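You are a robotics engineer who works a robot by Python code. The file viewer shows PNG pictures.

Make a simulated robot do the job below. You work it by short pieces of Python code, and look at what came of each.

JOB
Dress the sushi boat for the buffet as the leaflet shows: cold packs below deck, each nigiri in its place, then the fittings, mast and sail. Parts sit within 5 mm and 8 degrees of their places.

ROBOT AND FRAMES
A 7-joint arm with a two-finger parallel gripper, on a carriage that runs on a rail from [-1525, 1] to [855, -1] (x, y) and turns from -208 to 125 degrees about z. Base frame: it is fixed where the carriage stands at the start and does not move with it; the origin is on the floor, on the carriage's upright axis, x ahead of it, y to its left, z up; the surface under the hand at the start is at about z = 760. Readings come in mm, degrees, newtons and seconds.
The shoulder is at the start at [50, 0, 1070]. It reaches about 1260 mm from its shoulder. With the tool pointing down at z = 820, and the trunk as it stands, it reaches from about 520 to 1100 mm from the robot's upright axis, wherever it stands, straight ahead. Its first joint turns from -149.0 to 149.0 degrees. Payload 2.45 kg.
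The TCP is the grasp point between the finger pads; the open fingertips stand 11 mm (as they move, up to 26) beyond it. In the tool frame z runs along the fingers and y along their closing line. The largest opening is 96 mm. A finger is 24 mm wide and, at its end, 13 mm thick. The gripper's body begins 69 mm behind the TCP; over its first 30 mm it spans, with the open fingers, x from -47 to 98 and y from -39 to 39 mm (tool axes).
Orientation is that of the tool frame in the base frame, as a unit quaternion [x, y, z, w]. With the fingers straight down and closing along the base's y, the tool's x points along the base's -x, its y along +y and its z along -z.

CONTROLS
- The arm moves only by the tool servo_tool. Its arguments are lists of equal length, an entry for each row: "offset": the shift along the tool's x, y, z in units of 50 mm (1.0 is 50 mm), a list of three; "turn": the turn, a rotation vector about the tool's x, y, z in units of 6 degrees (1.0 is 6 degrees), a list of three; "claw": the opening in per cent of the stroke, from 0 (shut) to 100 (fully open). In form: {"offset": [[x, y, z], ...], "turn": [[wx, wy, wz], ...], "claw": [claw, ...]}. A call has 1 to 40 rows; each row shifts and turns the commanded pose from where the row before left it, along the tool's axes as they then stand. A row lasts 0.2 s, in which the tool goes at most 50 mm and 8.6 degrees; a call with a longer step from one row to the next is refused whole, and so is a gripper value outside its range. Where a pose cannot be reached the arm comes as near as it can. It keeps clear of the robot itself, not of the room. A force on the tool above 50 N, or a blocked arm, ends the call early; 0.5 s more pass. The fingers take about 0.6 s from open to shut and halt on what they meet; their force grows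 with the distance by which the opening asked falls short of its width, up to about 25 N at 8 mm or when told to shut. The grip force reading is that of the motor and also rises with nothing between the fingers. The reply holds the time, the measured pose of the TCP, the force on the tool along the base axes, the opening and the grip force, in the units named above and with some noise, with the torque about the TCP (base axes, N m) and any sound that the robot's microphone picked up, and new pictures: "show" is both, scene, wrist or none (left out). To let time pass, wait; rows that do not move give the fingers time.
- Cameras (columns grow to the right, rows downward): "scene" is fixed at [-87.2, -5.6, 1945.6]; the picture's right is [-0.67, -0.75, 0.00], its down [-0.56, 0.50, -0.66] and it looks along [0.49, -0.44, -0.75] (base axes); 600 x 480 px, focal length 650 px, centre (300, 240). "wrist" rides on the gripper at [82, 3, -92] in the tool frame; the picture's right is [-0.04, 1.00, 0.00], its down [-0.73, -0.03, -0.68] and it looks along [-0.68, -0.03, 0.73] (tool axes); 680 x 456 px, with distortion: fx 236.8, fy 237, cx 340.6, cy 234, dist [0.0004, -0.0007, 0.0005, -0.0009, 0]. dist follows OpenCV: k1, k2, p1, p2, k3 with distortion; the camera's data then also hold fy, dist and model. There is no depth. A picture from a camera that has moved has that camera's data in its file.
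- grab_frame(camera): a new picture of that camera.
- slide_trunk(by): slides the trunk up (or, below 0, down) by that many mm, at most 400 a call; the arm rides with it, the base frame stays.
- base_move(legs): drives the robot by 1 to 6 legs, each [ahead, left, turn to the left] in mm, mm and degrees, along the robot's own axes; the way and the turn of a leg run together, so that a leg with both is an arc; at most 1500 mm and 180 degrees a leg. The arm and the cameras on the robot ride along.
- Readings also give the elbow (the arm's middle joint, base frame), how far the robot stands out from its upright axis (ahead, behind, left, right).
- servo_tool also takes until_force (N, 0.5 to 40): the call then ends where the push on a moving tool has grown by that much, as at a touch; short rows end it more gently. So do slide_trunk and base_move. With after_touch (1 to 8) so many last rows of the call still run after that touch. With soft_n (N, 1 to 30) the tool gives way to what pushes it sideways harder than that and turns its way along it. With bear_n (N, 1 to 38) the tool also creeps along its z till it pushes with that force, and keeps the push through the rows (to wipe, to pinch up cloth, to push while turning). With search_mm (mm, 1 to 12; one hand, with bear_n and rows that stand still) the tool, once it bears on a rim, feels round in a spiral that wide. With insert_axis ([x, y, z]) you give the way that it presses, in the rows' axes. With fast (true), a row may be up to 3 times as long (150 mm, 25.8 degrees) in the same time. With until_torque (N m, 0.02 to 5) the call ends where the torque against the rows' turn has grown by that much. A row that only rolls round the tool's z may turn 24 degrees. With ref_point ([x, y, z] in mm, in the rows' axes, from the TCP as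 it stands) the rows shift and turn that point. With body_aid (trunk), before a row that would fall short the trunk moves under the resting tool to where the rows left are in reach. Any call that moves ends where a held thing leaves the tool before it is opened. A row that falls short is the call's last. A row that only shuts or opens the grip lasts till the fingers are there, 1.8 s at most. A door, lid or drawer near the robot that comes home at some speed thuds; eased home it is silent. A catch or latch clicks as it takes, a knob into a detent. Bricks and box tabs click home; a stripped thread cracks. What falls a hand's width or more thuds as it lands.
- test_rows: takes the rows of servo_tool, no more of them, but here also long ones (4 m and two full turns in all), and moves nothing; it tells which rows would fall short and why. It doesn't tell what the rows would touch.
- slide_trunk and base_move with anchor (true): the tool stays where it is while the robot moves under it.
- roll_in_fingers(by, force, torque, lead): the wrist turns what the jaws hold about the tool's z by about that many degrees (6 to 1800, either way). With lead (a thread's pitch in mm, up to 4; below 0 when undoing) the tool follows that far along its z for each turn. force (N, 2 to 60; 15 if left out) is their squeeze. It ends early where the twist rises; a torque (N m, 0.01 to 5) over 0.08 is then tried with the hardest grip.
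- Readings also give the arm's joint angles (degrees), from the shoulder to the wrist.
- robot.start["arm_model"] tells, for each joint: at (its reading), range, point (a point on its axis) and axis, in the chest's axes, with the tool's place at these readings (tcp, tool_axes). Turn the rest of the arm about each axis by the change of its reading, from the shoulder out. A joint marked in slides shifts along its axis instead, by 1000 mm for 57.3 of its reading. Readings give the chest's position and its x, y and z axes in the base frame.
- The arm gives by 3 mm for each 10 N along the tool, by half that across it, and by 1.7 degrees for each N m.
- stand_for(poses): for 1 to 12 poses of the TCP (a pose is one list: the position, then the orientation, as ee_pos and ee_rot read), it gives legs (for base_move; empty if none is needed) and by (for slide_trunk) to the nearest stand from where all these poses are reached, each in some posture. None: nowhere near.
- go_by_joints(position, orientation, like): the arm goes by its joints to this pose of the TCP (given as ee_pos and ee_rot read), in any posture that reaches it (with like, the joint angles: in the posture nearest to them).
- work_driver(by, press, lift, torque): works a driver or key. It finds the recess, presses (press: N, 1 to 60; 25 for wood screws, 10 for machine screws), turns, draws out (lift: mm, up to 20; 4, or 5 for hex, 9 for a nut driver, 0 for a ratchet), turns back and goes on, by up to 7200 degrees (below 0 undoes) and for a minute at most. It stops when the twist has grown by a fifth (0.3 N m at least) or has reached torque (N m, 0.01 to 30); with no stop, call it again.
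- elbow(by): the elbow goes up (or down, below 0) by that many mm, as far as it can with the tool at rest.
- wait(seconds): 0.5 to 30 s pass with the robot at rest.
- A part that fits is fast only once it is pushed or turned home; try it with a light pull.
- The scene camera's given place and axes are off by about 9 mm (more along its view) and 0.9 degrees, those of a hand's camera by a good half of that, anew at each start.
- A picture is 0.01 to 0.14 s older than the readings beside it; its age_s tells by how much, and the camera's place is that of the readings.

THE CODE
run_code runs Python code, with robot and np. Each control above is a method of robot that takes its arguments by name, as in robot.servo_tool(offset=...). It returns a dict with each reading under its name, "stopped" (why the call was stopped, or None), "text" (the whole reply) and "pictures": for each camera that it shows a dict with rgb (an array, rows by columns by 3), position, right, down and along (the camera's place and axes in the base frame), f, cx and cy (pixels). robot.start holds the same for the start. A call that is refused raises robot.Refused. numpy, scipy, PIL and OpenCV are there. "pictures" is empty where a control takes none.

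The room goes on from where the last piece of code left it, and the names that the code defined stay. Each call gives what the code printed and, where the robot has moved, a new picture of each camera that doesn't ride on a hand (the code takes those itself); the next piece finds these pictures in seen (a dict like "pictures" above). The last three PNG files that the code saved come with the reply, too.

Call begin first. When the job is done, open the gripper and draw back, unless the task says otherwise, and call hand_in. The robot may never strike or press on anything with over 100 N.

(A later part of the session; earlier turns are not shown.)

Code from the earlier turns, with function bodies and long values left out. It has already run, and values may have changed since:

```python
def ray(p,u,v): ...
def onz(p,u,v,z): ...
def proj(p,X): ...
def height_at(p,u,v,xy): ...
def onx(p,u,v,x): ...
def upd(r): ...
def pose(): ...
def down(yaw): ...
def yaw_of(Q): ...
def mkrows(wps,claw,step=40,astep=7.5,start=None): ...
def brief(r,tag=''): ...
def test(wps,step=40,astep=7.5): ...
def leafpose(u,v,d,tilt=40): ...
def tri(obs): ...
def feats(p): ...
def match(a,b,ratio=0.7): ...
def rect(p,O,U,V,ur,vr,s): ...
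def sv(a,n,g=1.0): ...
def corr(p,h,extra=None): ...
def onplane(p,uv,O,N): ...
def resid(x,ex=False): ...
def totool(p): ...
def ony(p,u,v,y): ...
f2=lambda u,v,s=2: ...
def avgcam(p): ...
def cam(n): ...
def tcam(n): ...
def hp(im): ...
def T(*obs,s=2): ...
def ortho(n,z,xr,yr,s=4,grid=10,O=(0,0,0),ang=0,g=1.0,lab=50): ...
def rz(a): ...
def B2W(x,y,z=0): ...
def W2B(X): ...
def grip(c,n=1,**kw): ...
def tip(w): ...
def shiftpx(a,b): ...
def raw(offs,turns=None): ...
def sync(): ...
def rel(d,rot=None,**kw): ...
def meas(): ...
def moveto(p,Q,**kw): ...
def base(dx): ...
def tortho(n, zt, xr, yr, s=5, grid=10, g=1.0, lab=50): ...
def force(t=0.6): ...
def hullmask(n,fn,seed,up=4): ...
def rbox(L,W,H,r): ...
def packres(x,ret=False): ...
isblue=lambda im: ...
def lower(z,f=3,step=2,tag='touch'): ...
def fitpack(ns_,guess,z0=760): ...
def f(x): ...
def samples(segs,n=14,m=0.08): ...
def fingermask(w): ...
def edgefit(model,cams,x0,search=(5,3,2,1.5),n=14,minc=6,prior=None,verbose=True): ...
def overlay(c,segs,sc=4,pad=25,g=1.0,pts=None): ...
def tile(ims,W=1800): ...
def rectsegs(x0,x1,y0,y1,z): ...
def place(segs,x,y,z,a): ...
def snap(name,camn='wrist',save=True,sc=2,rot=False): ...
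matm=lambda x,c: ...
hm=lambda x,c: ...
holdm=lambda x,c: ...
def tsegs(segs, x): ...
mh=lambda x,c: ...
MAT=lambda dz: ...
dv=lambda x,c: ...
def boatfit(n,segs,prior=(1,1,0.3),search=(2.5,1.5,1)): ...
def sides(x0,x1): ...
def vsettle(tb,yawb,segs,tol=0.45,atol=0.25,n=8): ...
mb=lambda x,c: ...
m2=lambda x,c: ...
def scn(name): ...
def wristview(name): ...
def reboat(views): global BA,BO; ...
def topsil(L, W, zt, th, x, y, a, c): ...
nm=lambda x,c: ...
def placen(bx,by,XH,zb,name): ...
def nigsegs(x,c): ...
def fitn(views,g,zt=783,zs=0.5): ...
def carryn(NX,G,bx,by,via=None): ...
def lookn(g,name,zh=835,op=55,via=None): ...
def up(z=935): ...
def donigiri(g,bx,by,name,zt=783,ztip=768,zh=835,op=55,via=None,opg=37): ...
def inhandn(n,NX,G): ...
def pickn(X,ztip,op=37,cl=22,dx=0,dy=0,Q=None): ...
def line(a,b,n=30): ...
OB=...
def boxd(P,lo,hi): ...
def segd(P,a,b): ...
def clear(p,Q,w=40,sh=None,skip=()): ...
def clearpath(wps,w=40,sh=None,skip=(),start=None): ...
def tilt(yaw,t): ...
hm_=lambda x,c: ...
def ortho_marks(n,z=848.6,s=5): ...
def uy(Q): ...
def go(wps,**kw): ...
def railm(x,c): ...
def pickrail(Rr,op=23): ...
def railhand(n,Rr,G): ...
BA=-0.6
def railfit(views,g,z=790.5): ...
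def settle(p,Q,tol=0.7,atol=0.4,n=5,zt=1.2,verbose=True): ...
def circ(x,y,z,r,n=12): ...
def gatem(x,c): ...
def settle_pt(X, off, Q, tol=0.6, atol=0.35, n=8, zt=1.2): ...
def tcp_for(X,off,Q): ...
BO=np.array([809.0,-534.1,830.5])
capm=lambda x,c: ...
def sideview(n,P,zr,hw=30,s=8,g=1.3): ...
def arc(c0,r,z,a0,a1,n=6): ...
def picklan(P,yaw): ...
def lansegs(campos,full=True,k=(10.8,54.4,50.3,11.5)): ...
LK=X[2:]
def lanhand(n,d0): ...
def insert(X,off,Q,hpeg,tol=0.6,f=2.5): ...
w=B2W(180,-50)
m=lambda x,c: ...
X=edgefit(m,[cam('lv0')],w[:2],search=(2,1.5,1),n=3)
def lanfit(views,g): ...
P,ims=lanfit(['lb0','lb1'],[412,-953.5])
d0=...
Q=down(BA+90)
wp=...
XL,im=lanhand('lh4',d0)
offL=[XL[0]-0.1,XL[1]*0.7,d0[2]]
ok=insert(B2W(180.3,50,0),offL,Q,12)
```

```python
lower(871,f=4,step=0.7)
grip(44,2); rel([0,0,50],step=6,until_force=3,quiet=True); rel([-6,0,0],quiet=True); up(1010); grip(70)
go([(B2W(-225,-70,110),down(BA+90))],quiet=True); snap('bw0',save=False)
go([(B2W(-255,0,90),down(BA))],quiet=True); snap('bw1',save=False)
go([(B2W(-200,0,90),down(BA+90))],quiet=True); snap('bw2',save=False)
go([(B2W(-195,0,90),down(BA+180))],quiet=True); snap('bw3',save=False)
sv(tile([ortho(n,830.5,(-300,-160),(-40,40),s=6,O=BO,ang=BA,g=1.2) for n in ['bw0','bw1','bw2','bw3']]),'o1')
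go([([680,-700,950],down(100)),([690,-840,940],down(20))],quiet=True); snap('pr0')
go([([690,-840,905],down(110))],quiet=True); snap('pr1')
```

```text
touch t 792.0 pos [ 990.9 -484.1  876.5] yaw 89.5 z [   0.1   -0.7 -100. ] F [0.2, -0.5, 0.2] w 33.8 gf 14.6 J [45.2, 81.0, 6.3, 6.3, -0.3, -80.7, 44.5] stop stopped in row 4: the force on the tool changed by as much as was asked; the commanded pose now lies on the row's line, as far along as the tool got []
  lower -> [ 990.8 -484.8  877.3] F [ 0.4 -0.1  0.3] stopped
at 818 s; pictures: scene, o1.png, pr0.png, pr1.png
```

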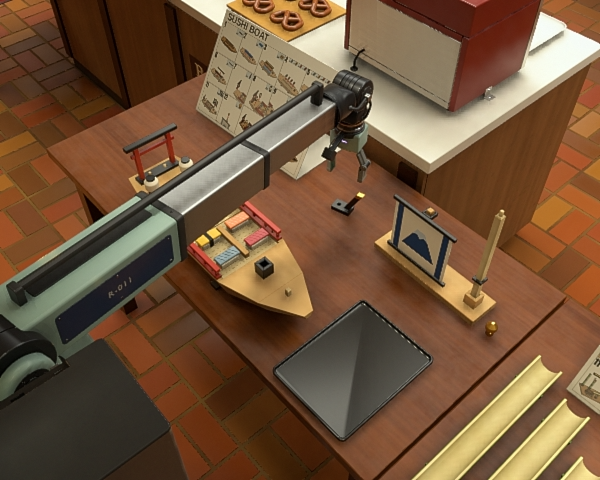

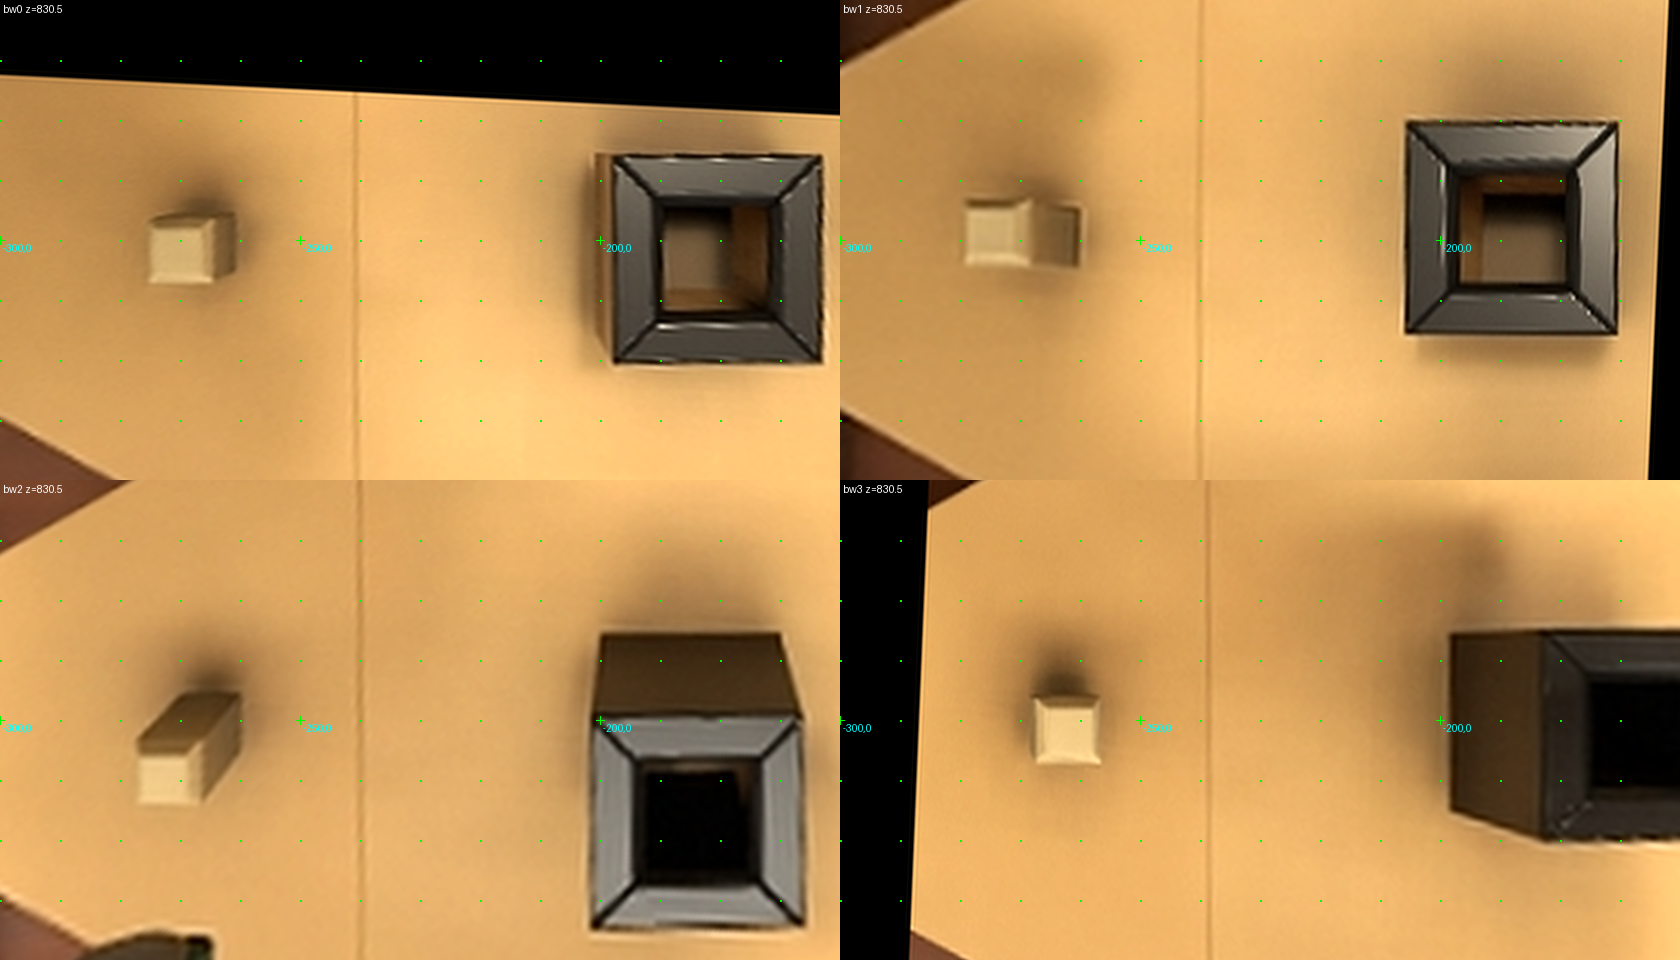

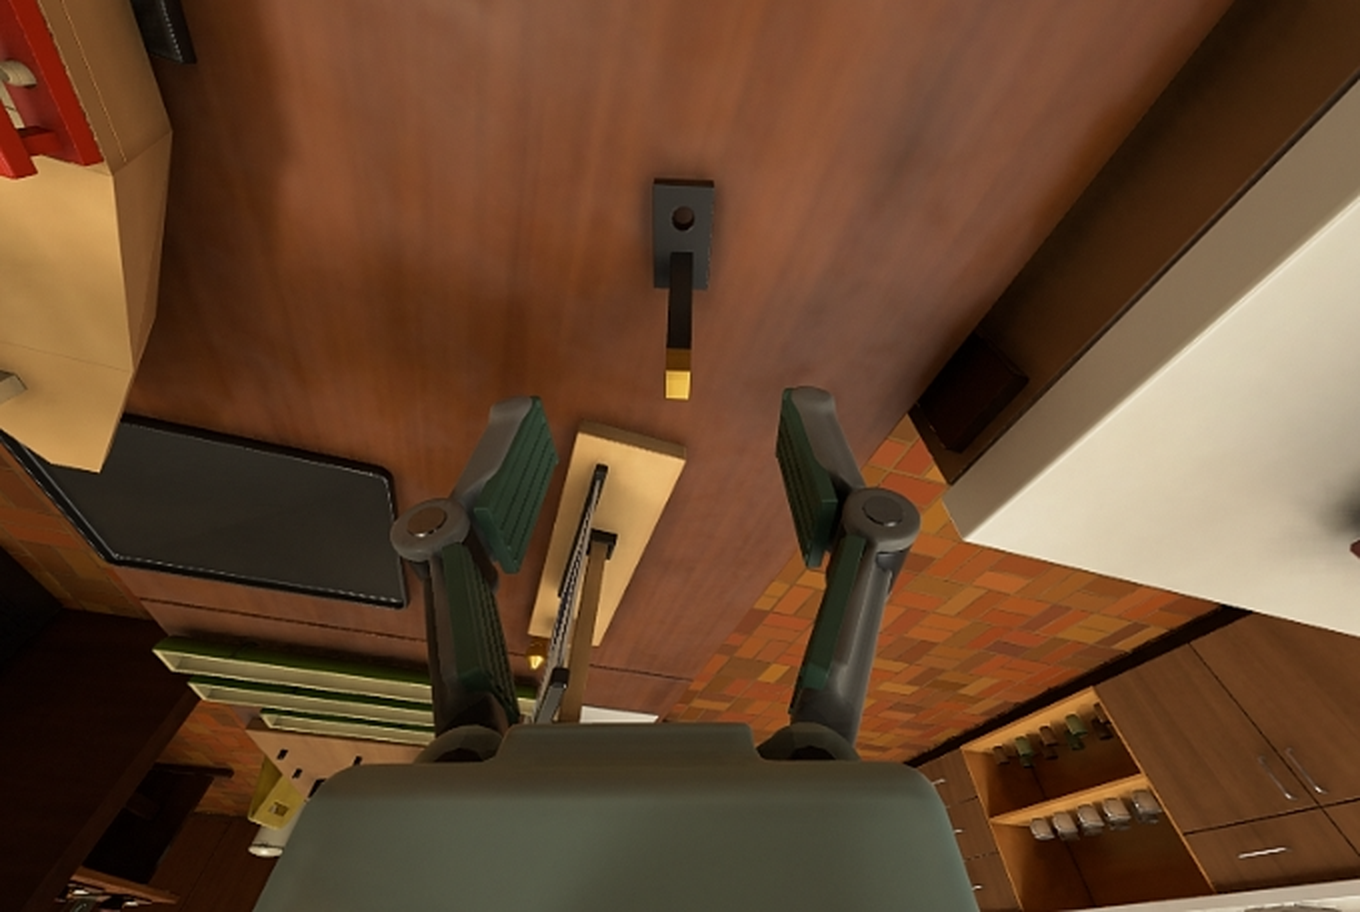

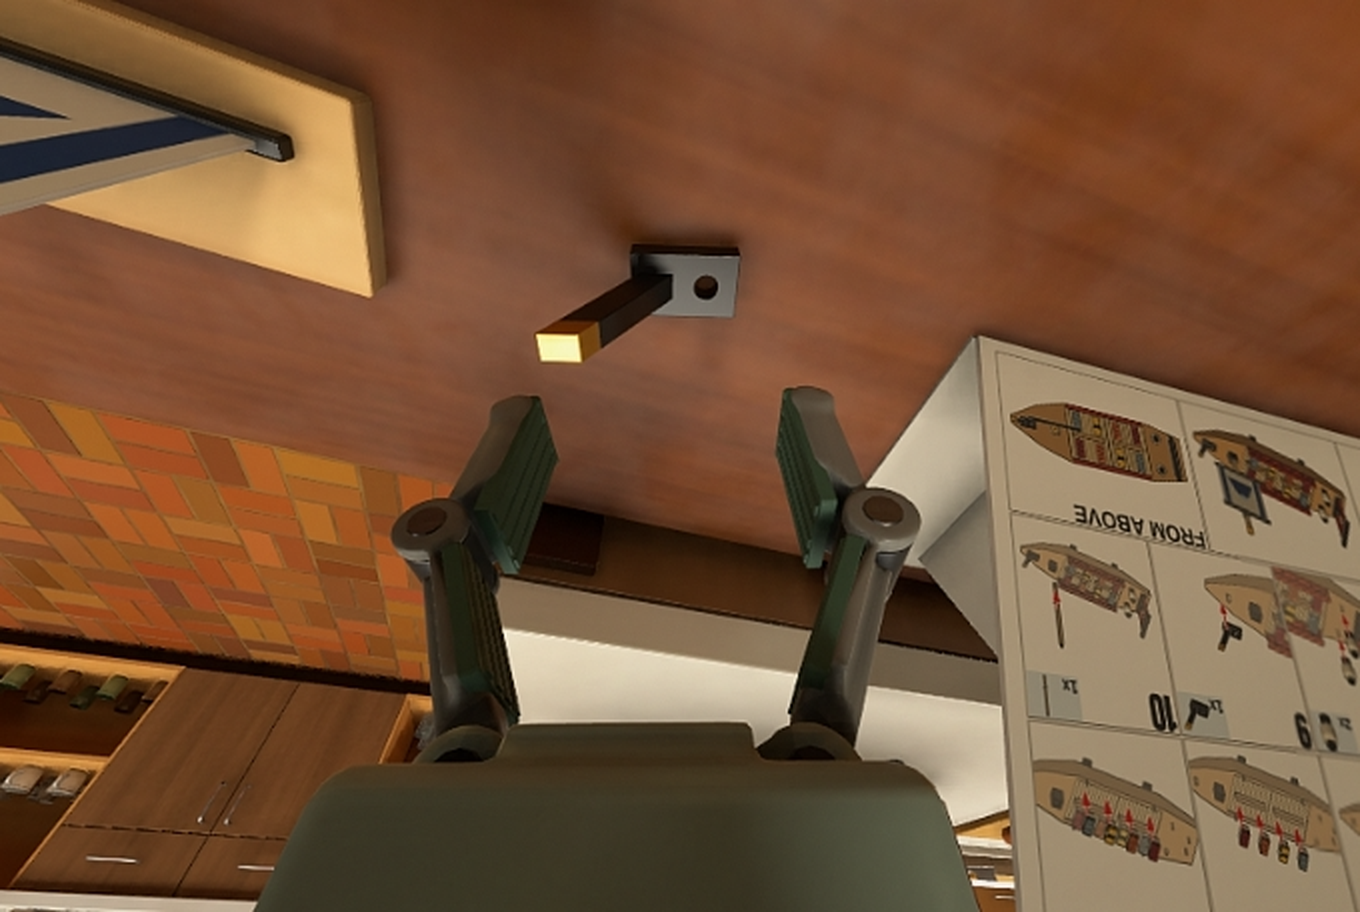

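```python
print('base corner',T(('pr0',713,186),('pr1',733,317),('ra3',1173,141)),T(('pr0',654,186),('pr1',740,255)))
print('hole',T(('pr0',683,217),('pr1',706,287),('ga1',660,161),('ra3',1119,199)))
print('tip',T(('pr0',667,399),('pr1',536,333)),T(('pr0',689,398),('pr1',541,362)),T(('pr0',666,373),('pr1',581,335)))
print('root',T(('pr0',669,254),('pr1',673,275)))
O_=[695,-842]
sv(tile([ortho(n,771,(-45,35),(-25,25),s=10,O=O_,ang=20,g=2,grid=5,lab=10) for n in ['pr0','pr1','ga1','ra3']],1600),'o1')
cs=[cam(n) for n in ['bw0','bw1','bw2','bw3']]
sq=lambda x,c:place(rectsegs(-x[3],x[3],-x[3],x[3],0),*B2W(x[0],x[1],x[2]),BA)
PG=edgefit(sq,cs,[-265,0,16,4.8],search=(2,1.5,1),n=5,minc=4)
SK=edgefit(sq,cs,[-185,0,28,15],search=(2,1.5,1),n=10,minc=4)
SK2=edgefit(lambda x,c:sq([SK[0],SK[1],x[0],x[1]],c),cs,[26,8],search=(2,1.5,1),n=10,minc=4)
sv(tile([overlay(c,sq(PG,c),8,pad=14) for c in cs]+[overlay(c,np.r_[sq(SK,c),sq([*SK[:2],*SK2],c)],5,pad=10,g=1.5) for c in cs]),'o2')
```

```text
base corner (array([ 723.3, -848.5,  772.7]), [0.55, 1.07, 1.09]) (array([ 715. , -820.5,  774. ]), [0.23, 0.23])
hole (array([ 705.6, -838.6,  772.5]), [0.4, 0.93, 0.43, 0.31])
tip (array([ 640.6, -851.3,  837.2]), [0.07, 0.1]) (array([ 644.3, -862. ,  837.6]), [0.65, 0.83]) (array([ 656.7, -845.9,  839.7]), [0.5, 0.63])
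root (array([ 688.2, -836.5,  778.5]), [0.23, 0.25])
fit [-264.6, -0.34, 16.25, 4.84] n 74 med 0.27
fit [-185.33, -0.29, 30.07, 14.88] n 149 med 0.27
fit [27.39, 7.5] n 126 med 0.47
at 818 s; pictures: o1.png, o2.png
```

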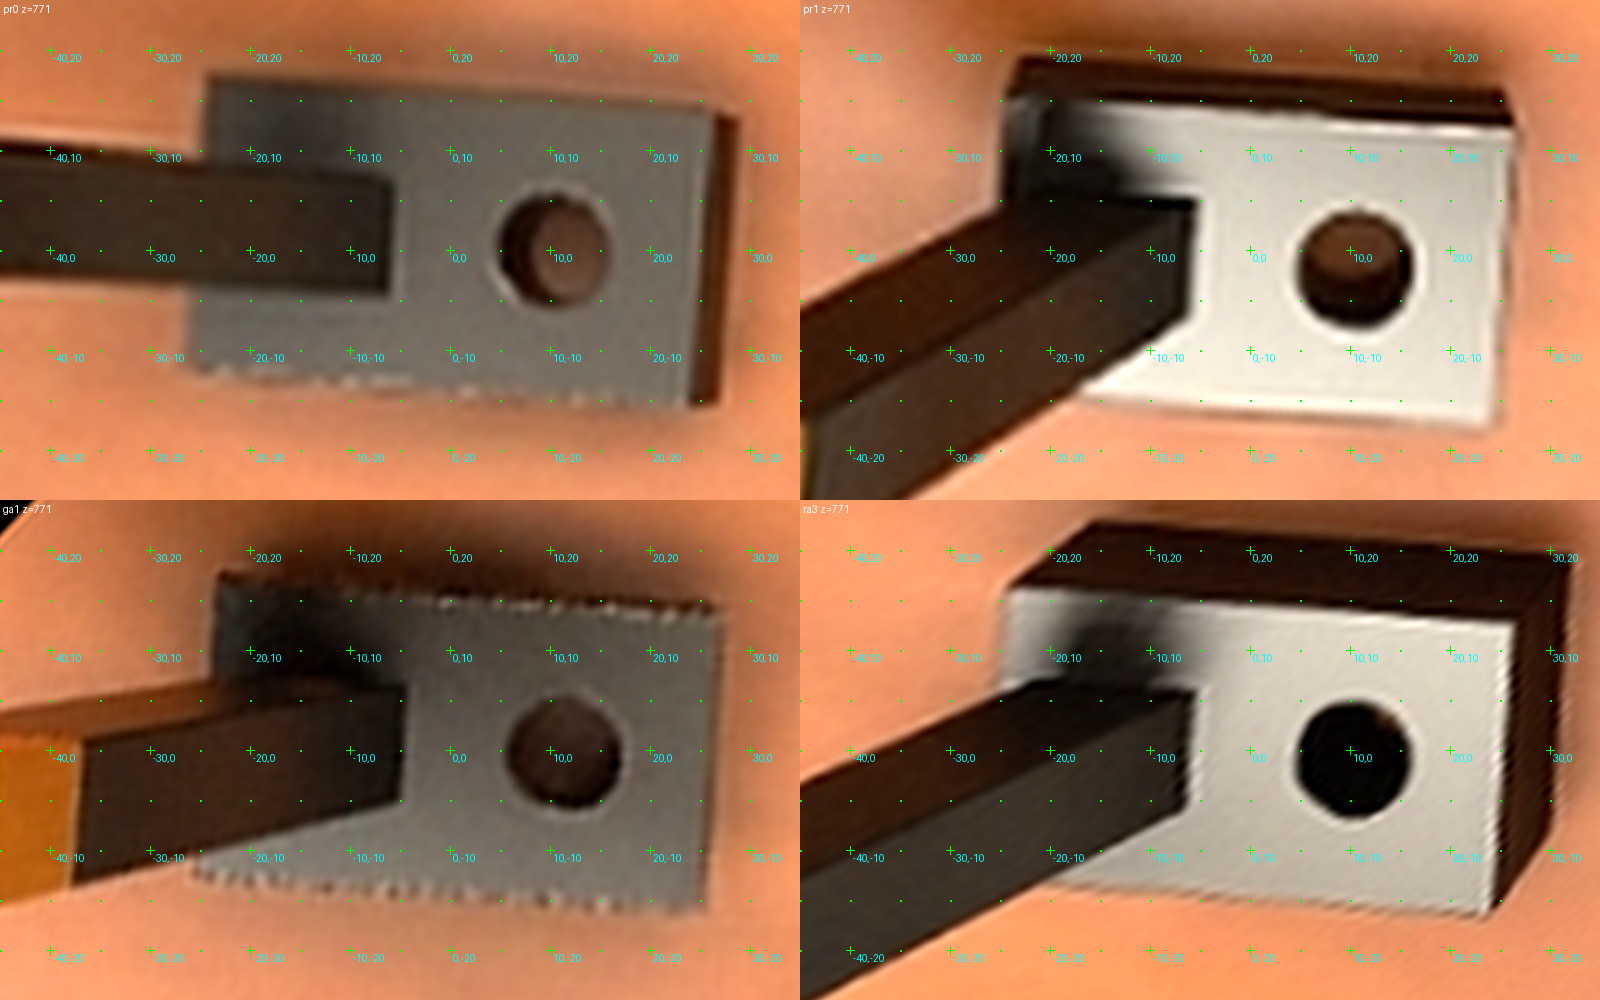

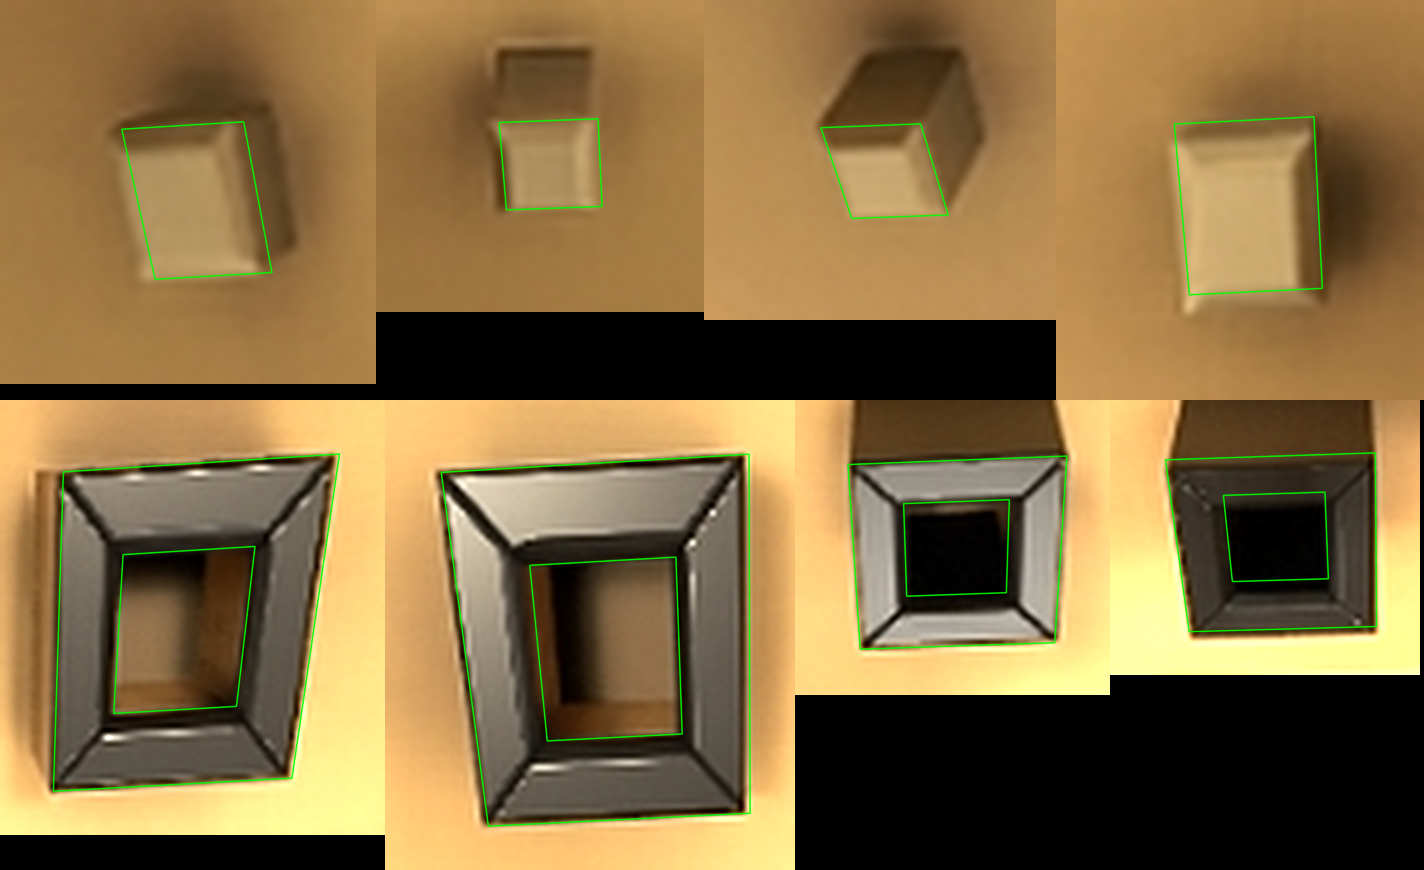

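```python
PRW=rectsegs(-35,15,-15,15,12)+circ(0,0,12,5.85,12)
pm_=lambda x,c:place(PRW,x[0],x[1],760,x[2])
PR=edgefit(pm_,[cam(n) for n in ['pr0','pr1','ga1']],[705.2,-838.5,16.1],search=(2,1.5,1),n=5,minc=5)
Q=down(PR[2]); P=(np.r_[PR[:2],0]+rz(PR[2]).apply([-12,0,0]))[:2]
go([([*P,920],Q)],claw=46,quiet=True); go([([*P,875],Q)],step=12,quiet=True); settle([*P,875],Q,n=2,tol=1); snap('pr2',save=False)
PR=edgefit(pm_,[cam(n) for n in ['pr0','pr1','pr2']],PR,search=(2,1.5,1),n=5,minc=5)
Q=down(PR[2]); P=(np.r_[PR[:2],0]+rz(PR[2]).apply([-12,0,0]))[:2]
r=go([([*P,803],Q)],step=6,until_force=2.5,quiet=True)
if not r['stopped']:
    settle([*P,803],Q,n=3,tol=0.8,zt=1)
    r=go([([*P,788.8],Q)],step=2,until_force=2.5,quiet=True); settle([*P,788.8],Q,n=2,tol=1,zt=1)
    r=grip(27); r=grip(0); brief(r,'grip'); G=meas(); snap('pr3',save=False)
    rel([0,0,15],step=5,quiet=True); go([([*P,930],None)],step=15,quiet=True); snap('pr4')
    d0=G[1].inv().apply(np.r_[PR[:2],760]-G[0])*[1,-1,-1]; print(d0)
    def prowhand(n):
        c=tcam(n); c['w']=200; sg=circ(0,0,12,5.85,12)+[[[15,-13,12],[15,13,12]],[[-8,15,12],[14,15,12]],[[-8,-15,12],[14,-15,12]]]
        X=edgefit(lambda x,c:tsegs(sg,[x[0],x[1],x[2],d0[2]]),[c],[d0[0],0,0],search=(2,1.5,1),n=5,minc=5,prior=[3,3,2])
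        return X,overlay(c,tsegs(PRW,[*X,d0[2]]),6,g=1.5,pad=15)
    XP0,im0=prowhand('pr3'); XP,im=prowhand('pr4'); sv(tile([im0,im]),'o1')
```

```text
fit [705.34, -838.62, 15.14] n 222 med 0.4
settled 2 [ 694.  -842.5  874.5] err [-0.3  0.8  0.5] [0.26, -0.24, 0.34]
fit [705.36, -839.08, 14.65] n 230 med 0.45
settled 0 [ 693.  -842.1  803.4] err [ 0.8 -0.  -0.4] [0.16, -0.29, -0.13]
settled 2 [ 692.2 -841.6  788.1] err [ 1.6 -0.5  0.7] [0.08, -0.08, -0.17]
grip t 831.4 pos [ 692.5 -841.2  787.8] yaw 14.8 z [  -0.2   -0.2 -100. ] F [0.6, -0.2, -0.2] w 30.1 gf 24.7 J [77.8, 77.1, 12.0, 12.0, -0.1, -77.1, 86.5] stop None []
[ 13.4  -1.  -28.1]
fit [11.91, 0.28, 0.3] n 74 med 0.13
fit [11.91, 0.26, 0.4] n 73 med 0.18
at 835 s; pictures: scene, pr4.png, o1.png
```

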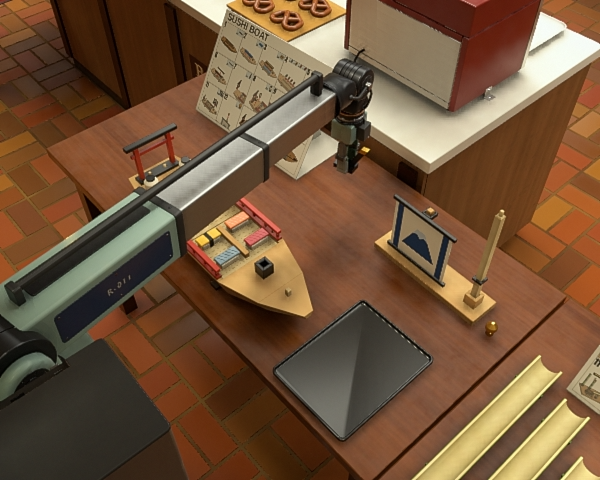

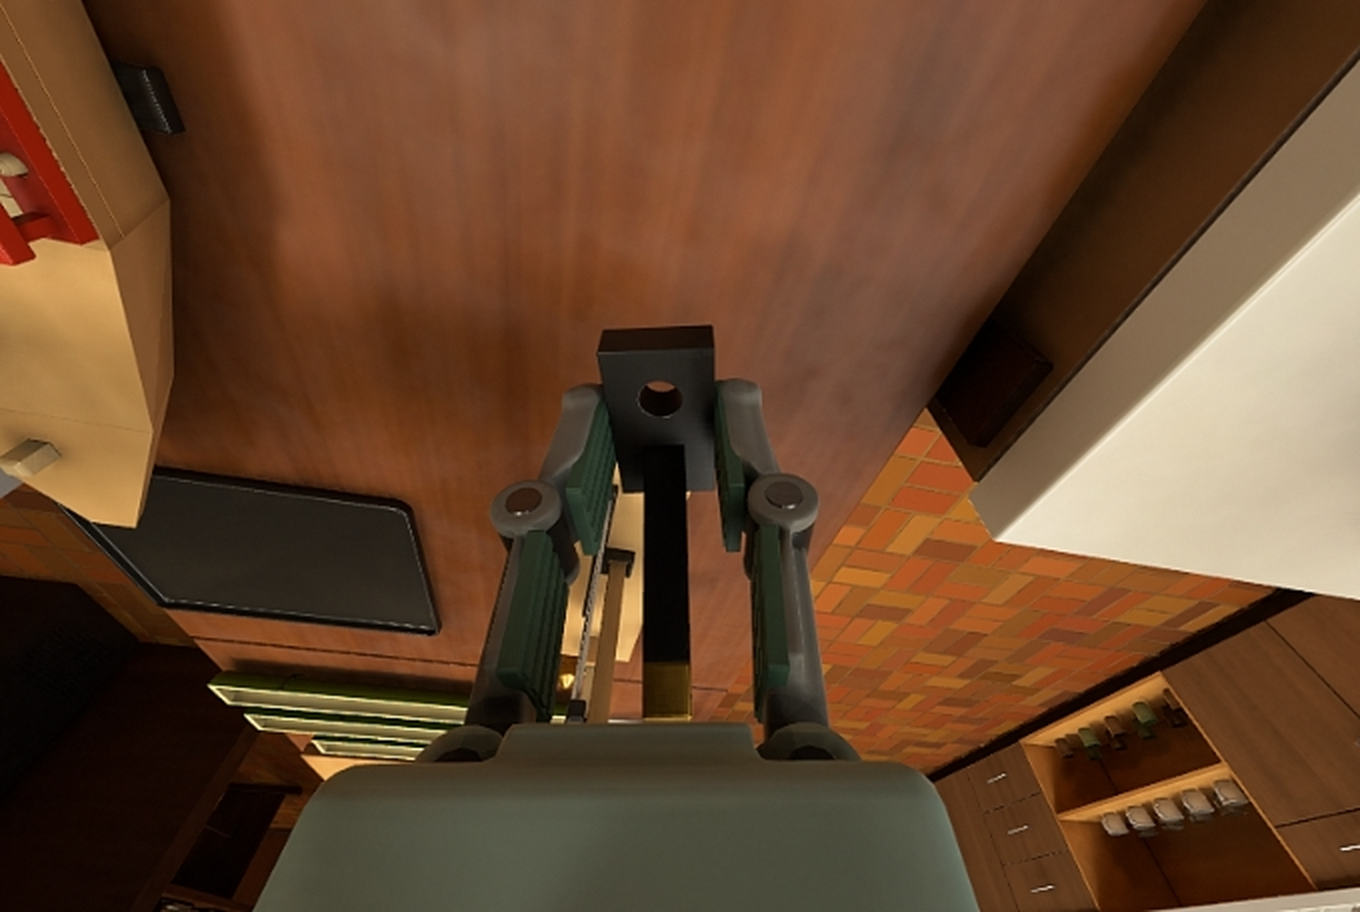

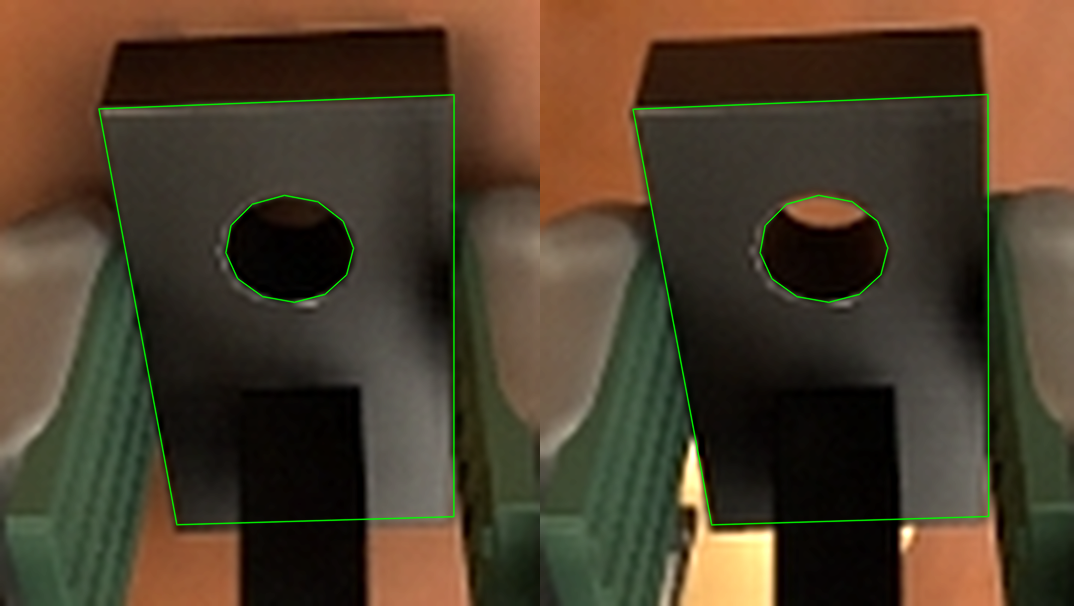

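```python
offP=[12.4,0.2,d0[2]]; Q=down(BA-0.2); XB=B2W(-264.8,-0.3,0)
wp=[([620,-680,935],down(5)),(tcp_for(XB+[0,0,70],offP,Q),Q)]; print(clearpath(wp,30))
go(wp,step=25,quiet=True); snap('pr5',save=False)
c=cam('pr5'); print('socket now',edgefit(lambda x,c:sq([x[0],x[1],30,14.88],c),[c],[-185.2,-0.3],search=(2,1.5,1),n=10,minc=4))
ok=insert(XB,offP,Q,17); print(ok); snap('pr6')
```

```text
{}
fit [-185.35, 0.58] n 18 med 0.14
socket now [-185.4    0.6]
settled pt 1 err [-0.4 -0.7 -0.6] [0.13, 0.15, -0.21]
settled pt 0 err [-0.2  0.2 -0.9] [0.08, -0.01, -0.16]
touch t 847.9 pos [ 531.9 -531.   857.2] yaw -0.7 z [   0.     0.2 -100. ] F [-1.1, 0.4, -0.4] w 30.1 gf 24.4 J [88.4, 76.7, 2.4, 2.4, 0.0, -76.7, 91.4] stop stopped in row 24: the force on the tool changed by as much as was asked; the commanded pose now lies on the row's line, as far along as the tool got []
  lower -> [ 531.6 -531.5  857.9] F [-0.2  0.4 -0.1] stopped
seat at 858.6 point err [-0.2  0.2 -0.7]
True
at 848 s; pictures: scene, pr6.png
```

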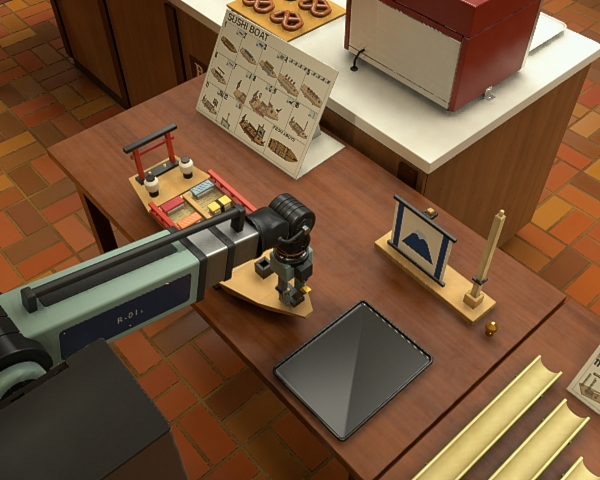

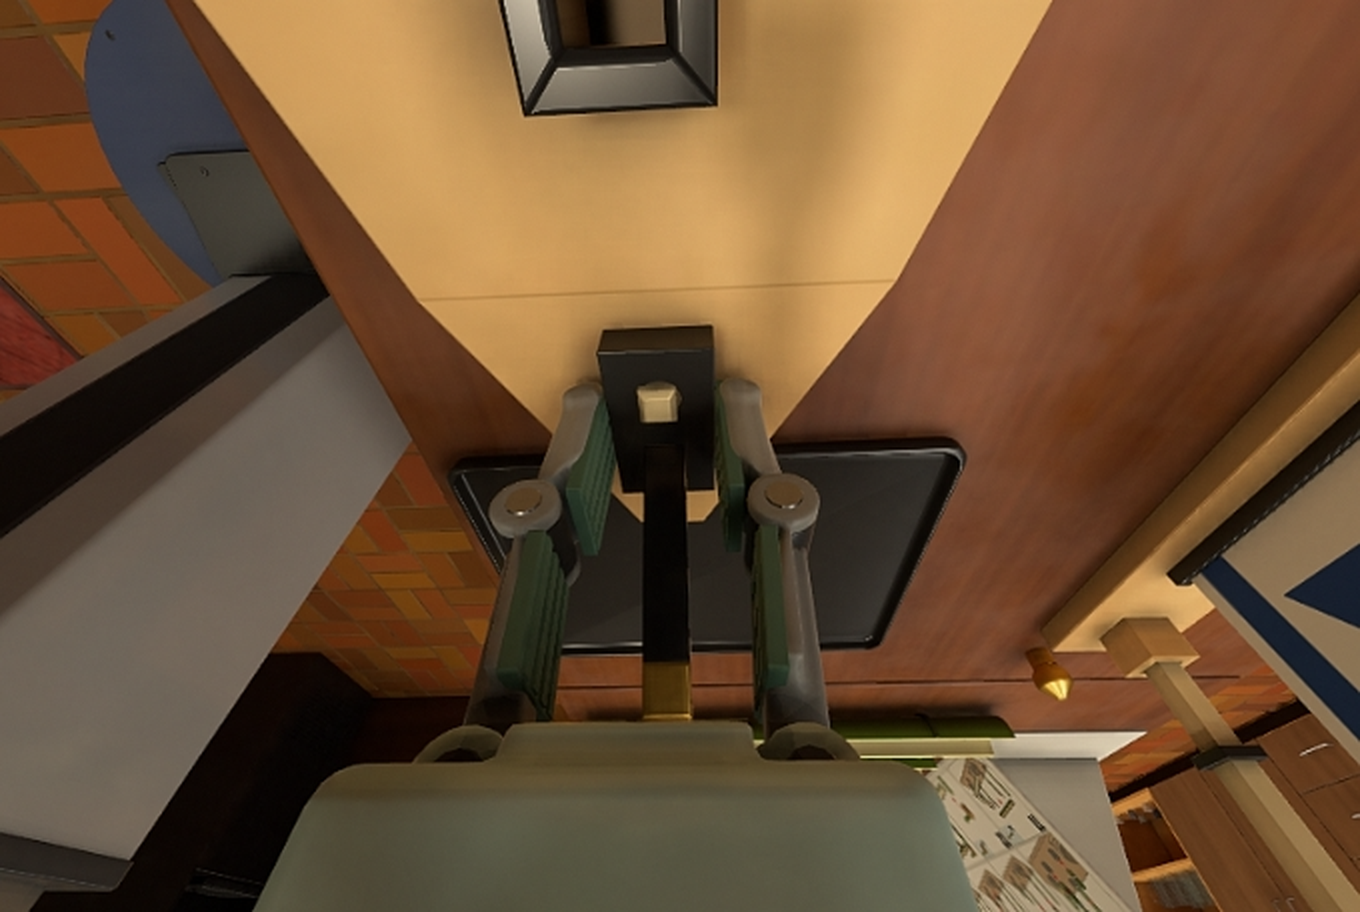

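```python
lower(852,f=4,step=0.7)
grip(43,2); rel([0,0,90],step=6,until_force=3,quiet=True); up(1000); snap('pv0',save=False); grip(60)
c=cam('pv0'); X=edgefit(lambda x,c:place(rectsegs(-35,15,-15,15,12),*B2W(x[0],x[1],0),BA+x[2]),[c],[-264.8,0,0],search=(2,1.5,1),n=8,minc=5)
wp=[([450,-650,1130],down(60)),([289,-800,1130],down(90))]; print(clearpath(wp,58))
go(wp,quiet=True); snap('ma0',save=False)
go([([289,-844,1115],down(90))],quiet=True,step=20); snap('ma1')
go([([289,-844,1115],down(0))],quiet=True,step=20); snap('ma2')
go([([289,-844,1115],down(180))],quiet=True,step=20); snap('ma3')
```

```text
touch t 849.8 pos [ 531.9 -531.   856.7] yaw -0.7 z [   0.   -0. -100.] F [-0.7, -0.4, 0.2] w 30.1 gf 24.1 J [88.4, 76.7, 2.4, 2.4, 0.0, -76.6, 91.4] stop stopped in row 4: the force on the tool changed by as much as was asked; the commanded pose now lies on the row's line, as far along as the tool got []
  lower -> [ 531.8 -531.8  857.3] F [0.2 0.  0.2] stopped
fit [-265.55, -0.16, 0.28] n 30 med 0.1
{'mast': ('fing', 51)}
at 871 s; pictures: scene, ma1.png, ma2.png, ma3.png
```

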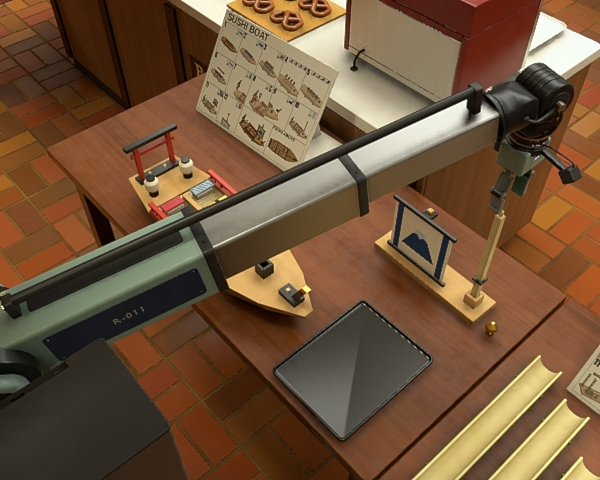

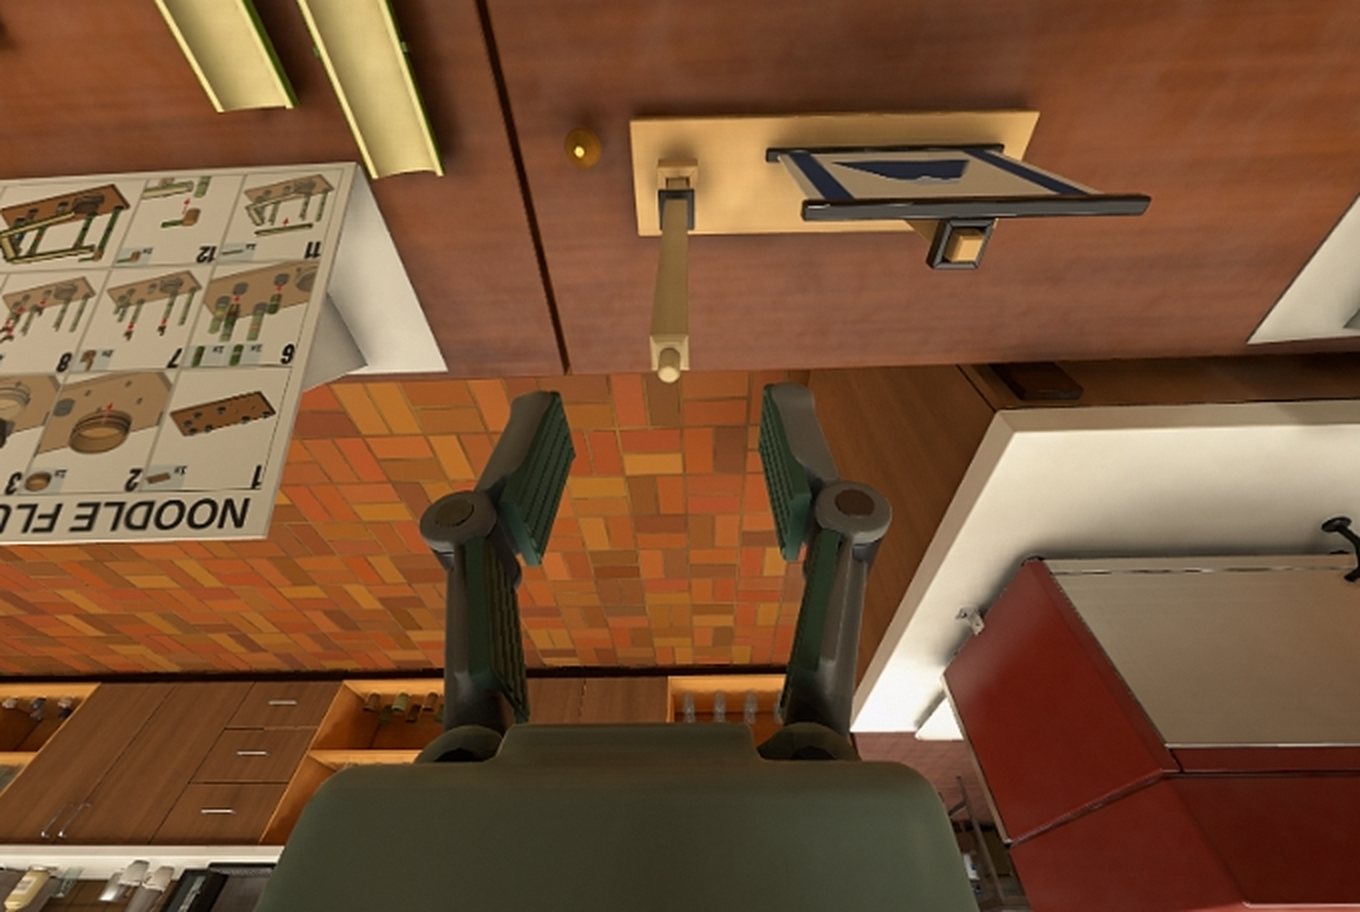

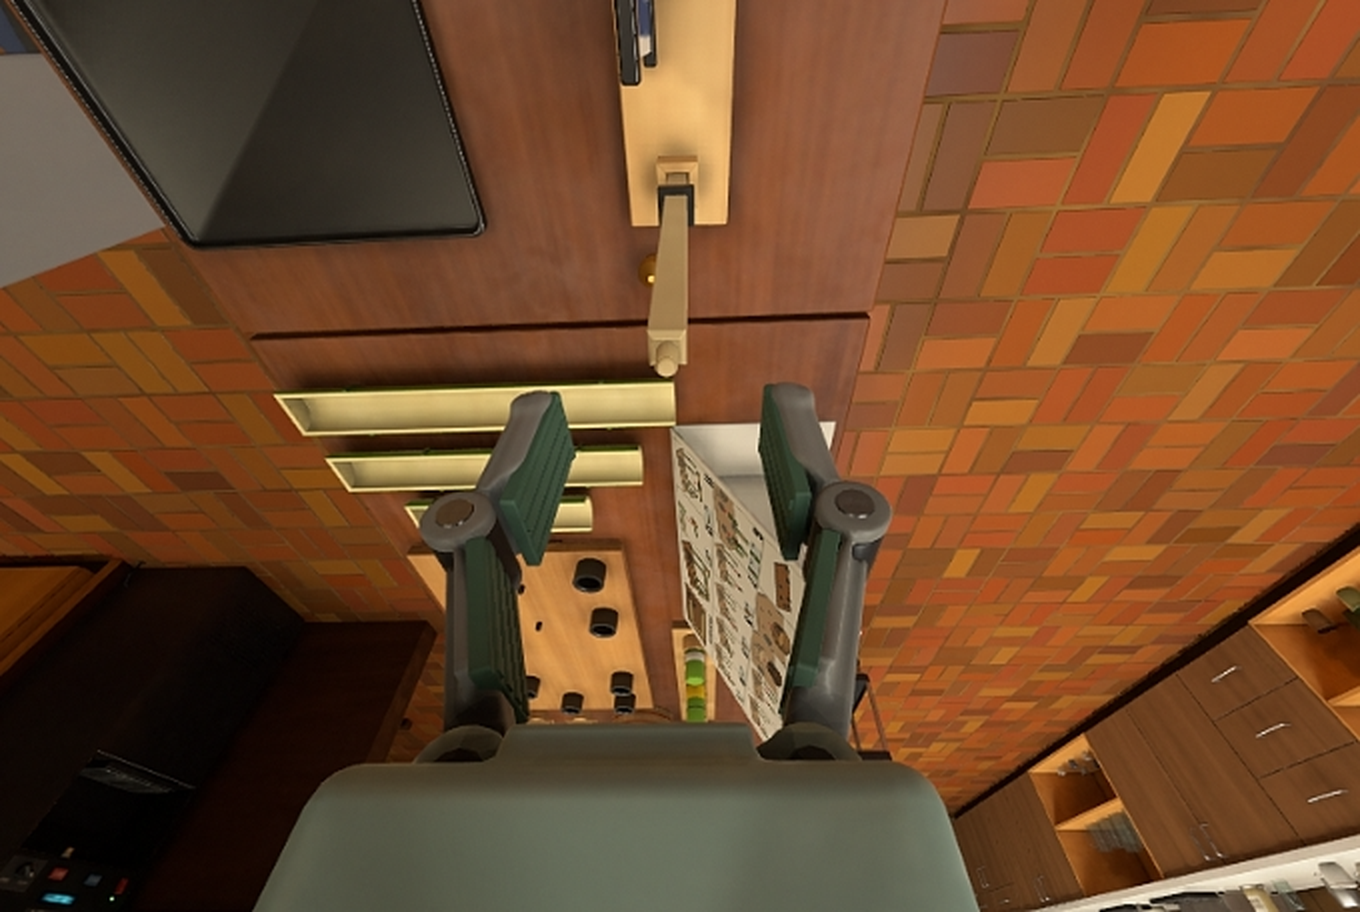

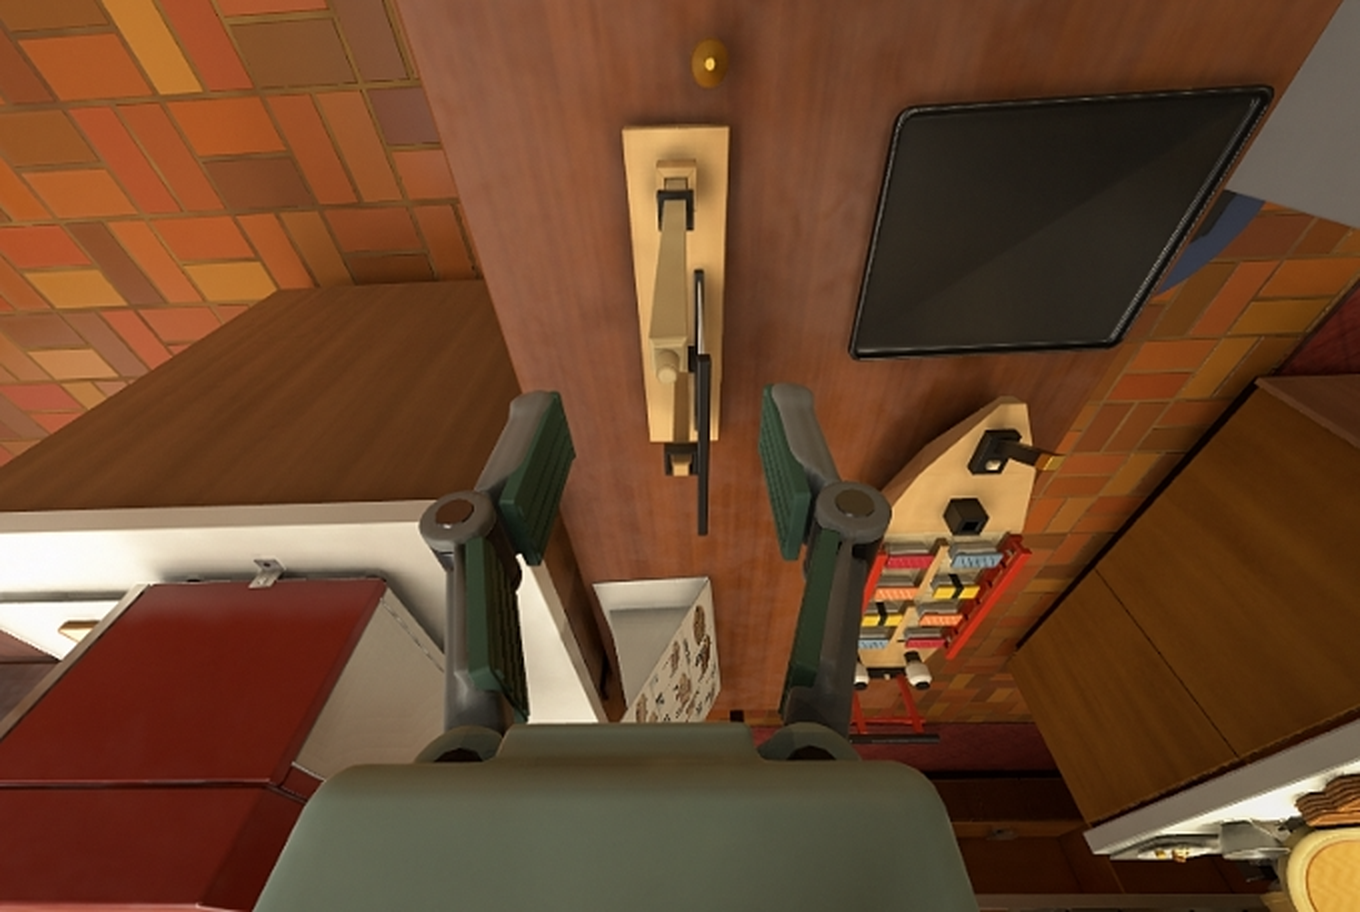

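```python
print('pin',T(('ma1',668.5,373),('ma2',665.5,368),('ma3',668,374),('s3',619,96)))
print('shoulder',T(('ma1',651,338),('ma3',686,337),('s3',598,62)))
sv(tile([sideview(n,[289,-844],zr,hw=30,s=6) for n,zr in [('nh1',(755,870)),('na1',(755,870)),('ng2',(755,870)),('ne2',(755,870)),('nh4',(755,870)),('nh4',(980,1080)),('s1',(980,1080)),('s5',(980,1080)),('s2',(980,1080)),('lb0',(755,870))]]),'o1')
cs=[cam(n) for n in ['ma0','ma1','ma2','ma3','s3','s2']]
sqw=lambda x,c:place(rectsegs(-x[3],x[3],-x[3],x[3],0),x[0],x[1],x[2],x[4])
ST_=edgefit(lambda x,c:place(rectsegs(-x[3],x[3],-x[4],x[4],0),x[0],x[1],x[2],x[5]),cs+[cam('s1')],[402,-844,774,150,40,-1.3],search=(3,2,1),n=20)
MT=edgefit(lambda x,c:sqw([*x,ST_[5]],c),cs,[289.5,-844,1050,7],search=(2,1.5,1),n=6,minc=4)
MC=edgefit(lambda x,c:sqw([*x,ST_[5]],c),cs,[289,-843,845,12.5],search=(2,1.5,1),n=8,minc=4)
sv(tile([overlay(c,sqw([*MT,ST_[5]],c),8,pad=12) for c in cs]+[overlay(c,sqw([*MC,ST_[5]],c),6,pad=16) for c in cs]),'o2')
```

```text
pin (array([ 289.9, -843.8, 1064.7]), [0.44, 0.28, 0.97, 0.78])
shoulder (array([ 283.6, -837.3, 1050.9]), [0.83, 1.02, 0.49])
fit [403.77, -845.97, 780.63, 148.38, 39.58, -0.89] n 403 med 0.4
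fit [289.84, -844.15, 1050.44, 6.8] n 129 med 0.3
fit [288.78, -843.44, 844.56, 12.64] n 141 med 0.33
at 871 s; pictures: o1.png, o2.png
```

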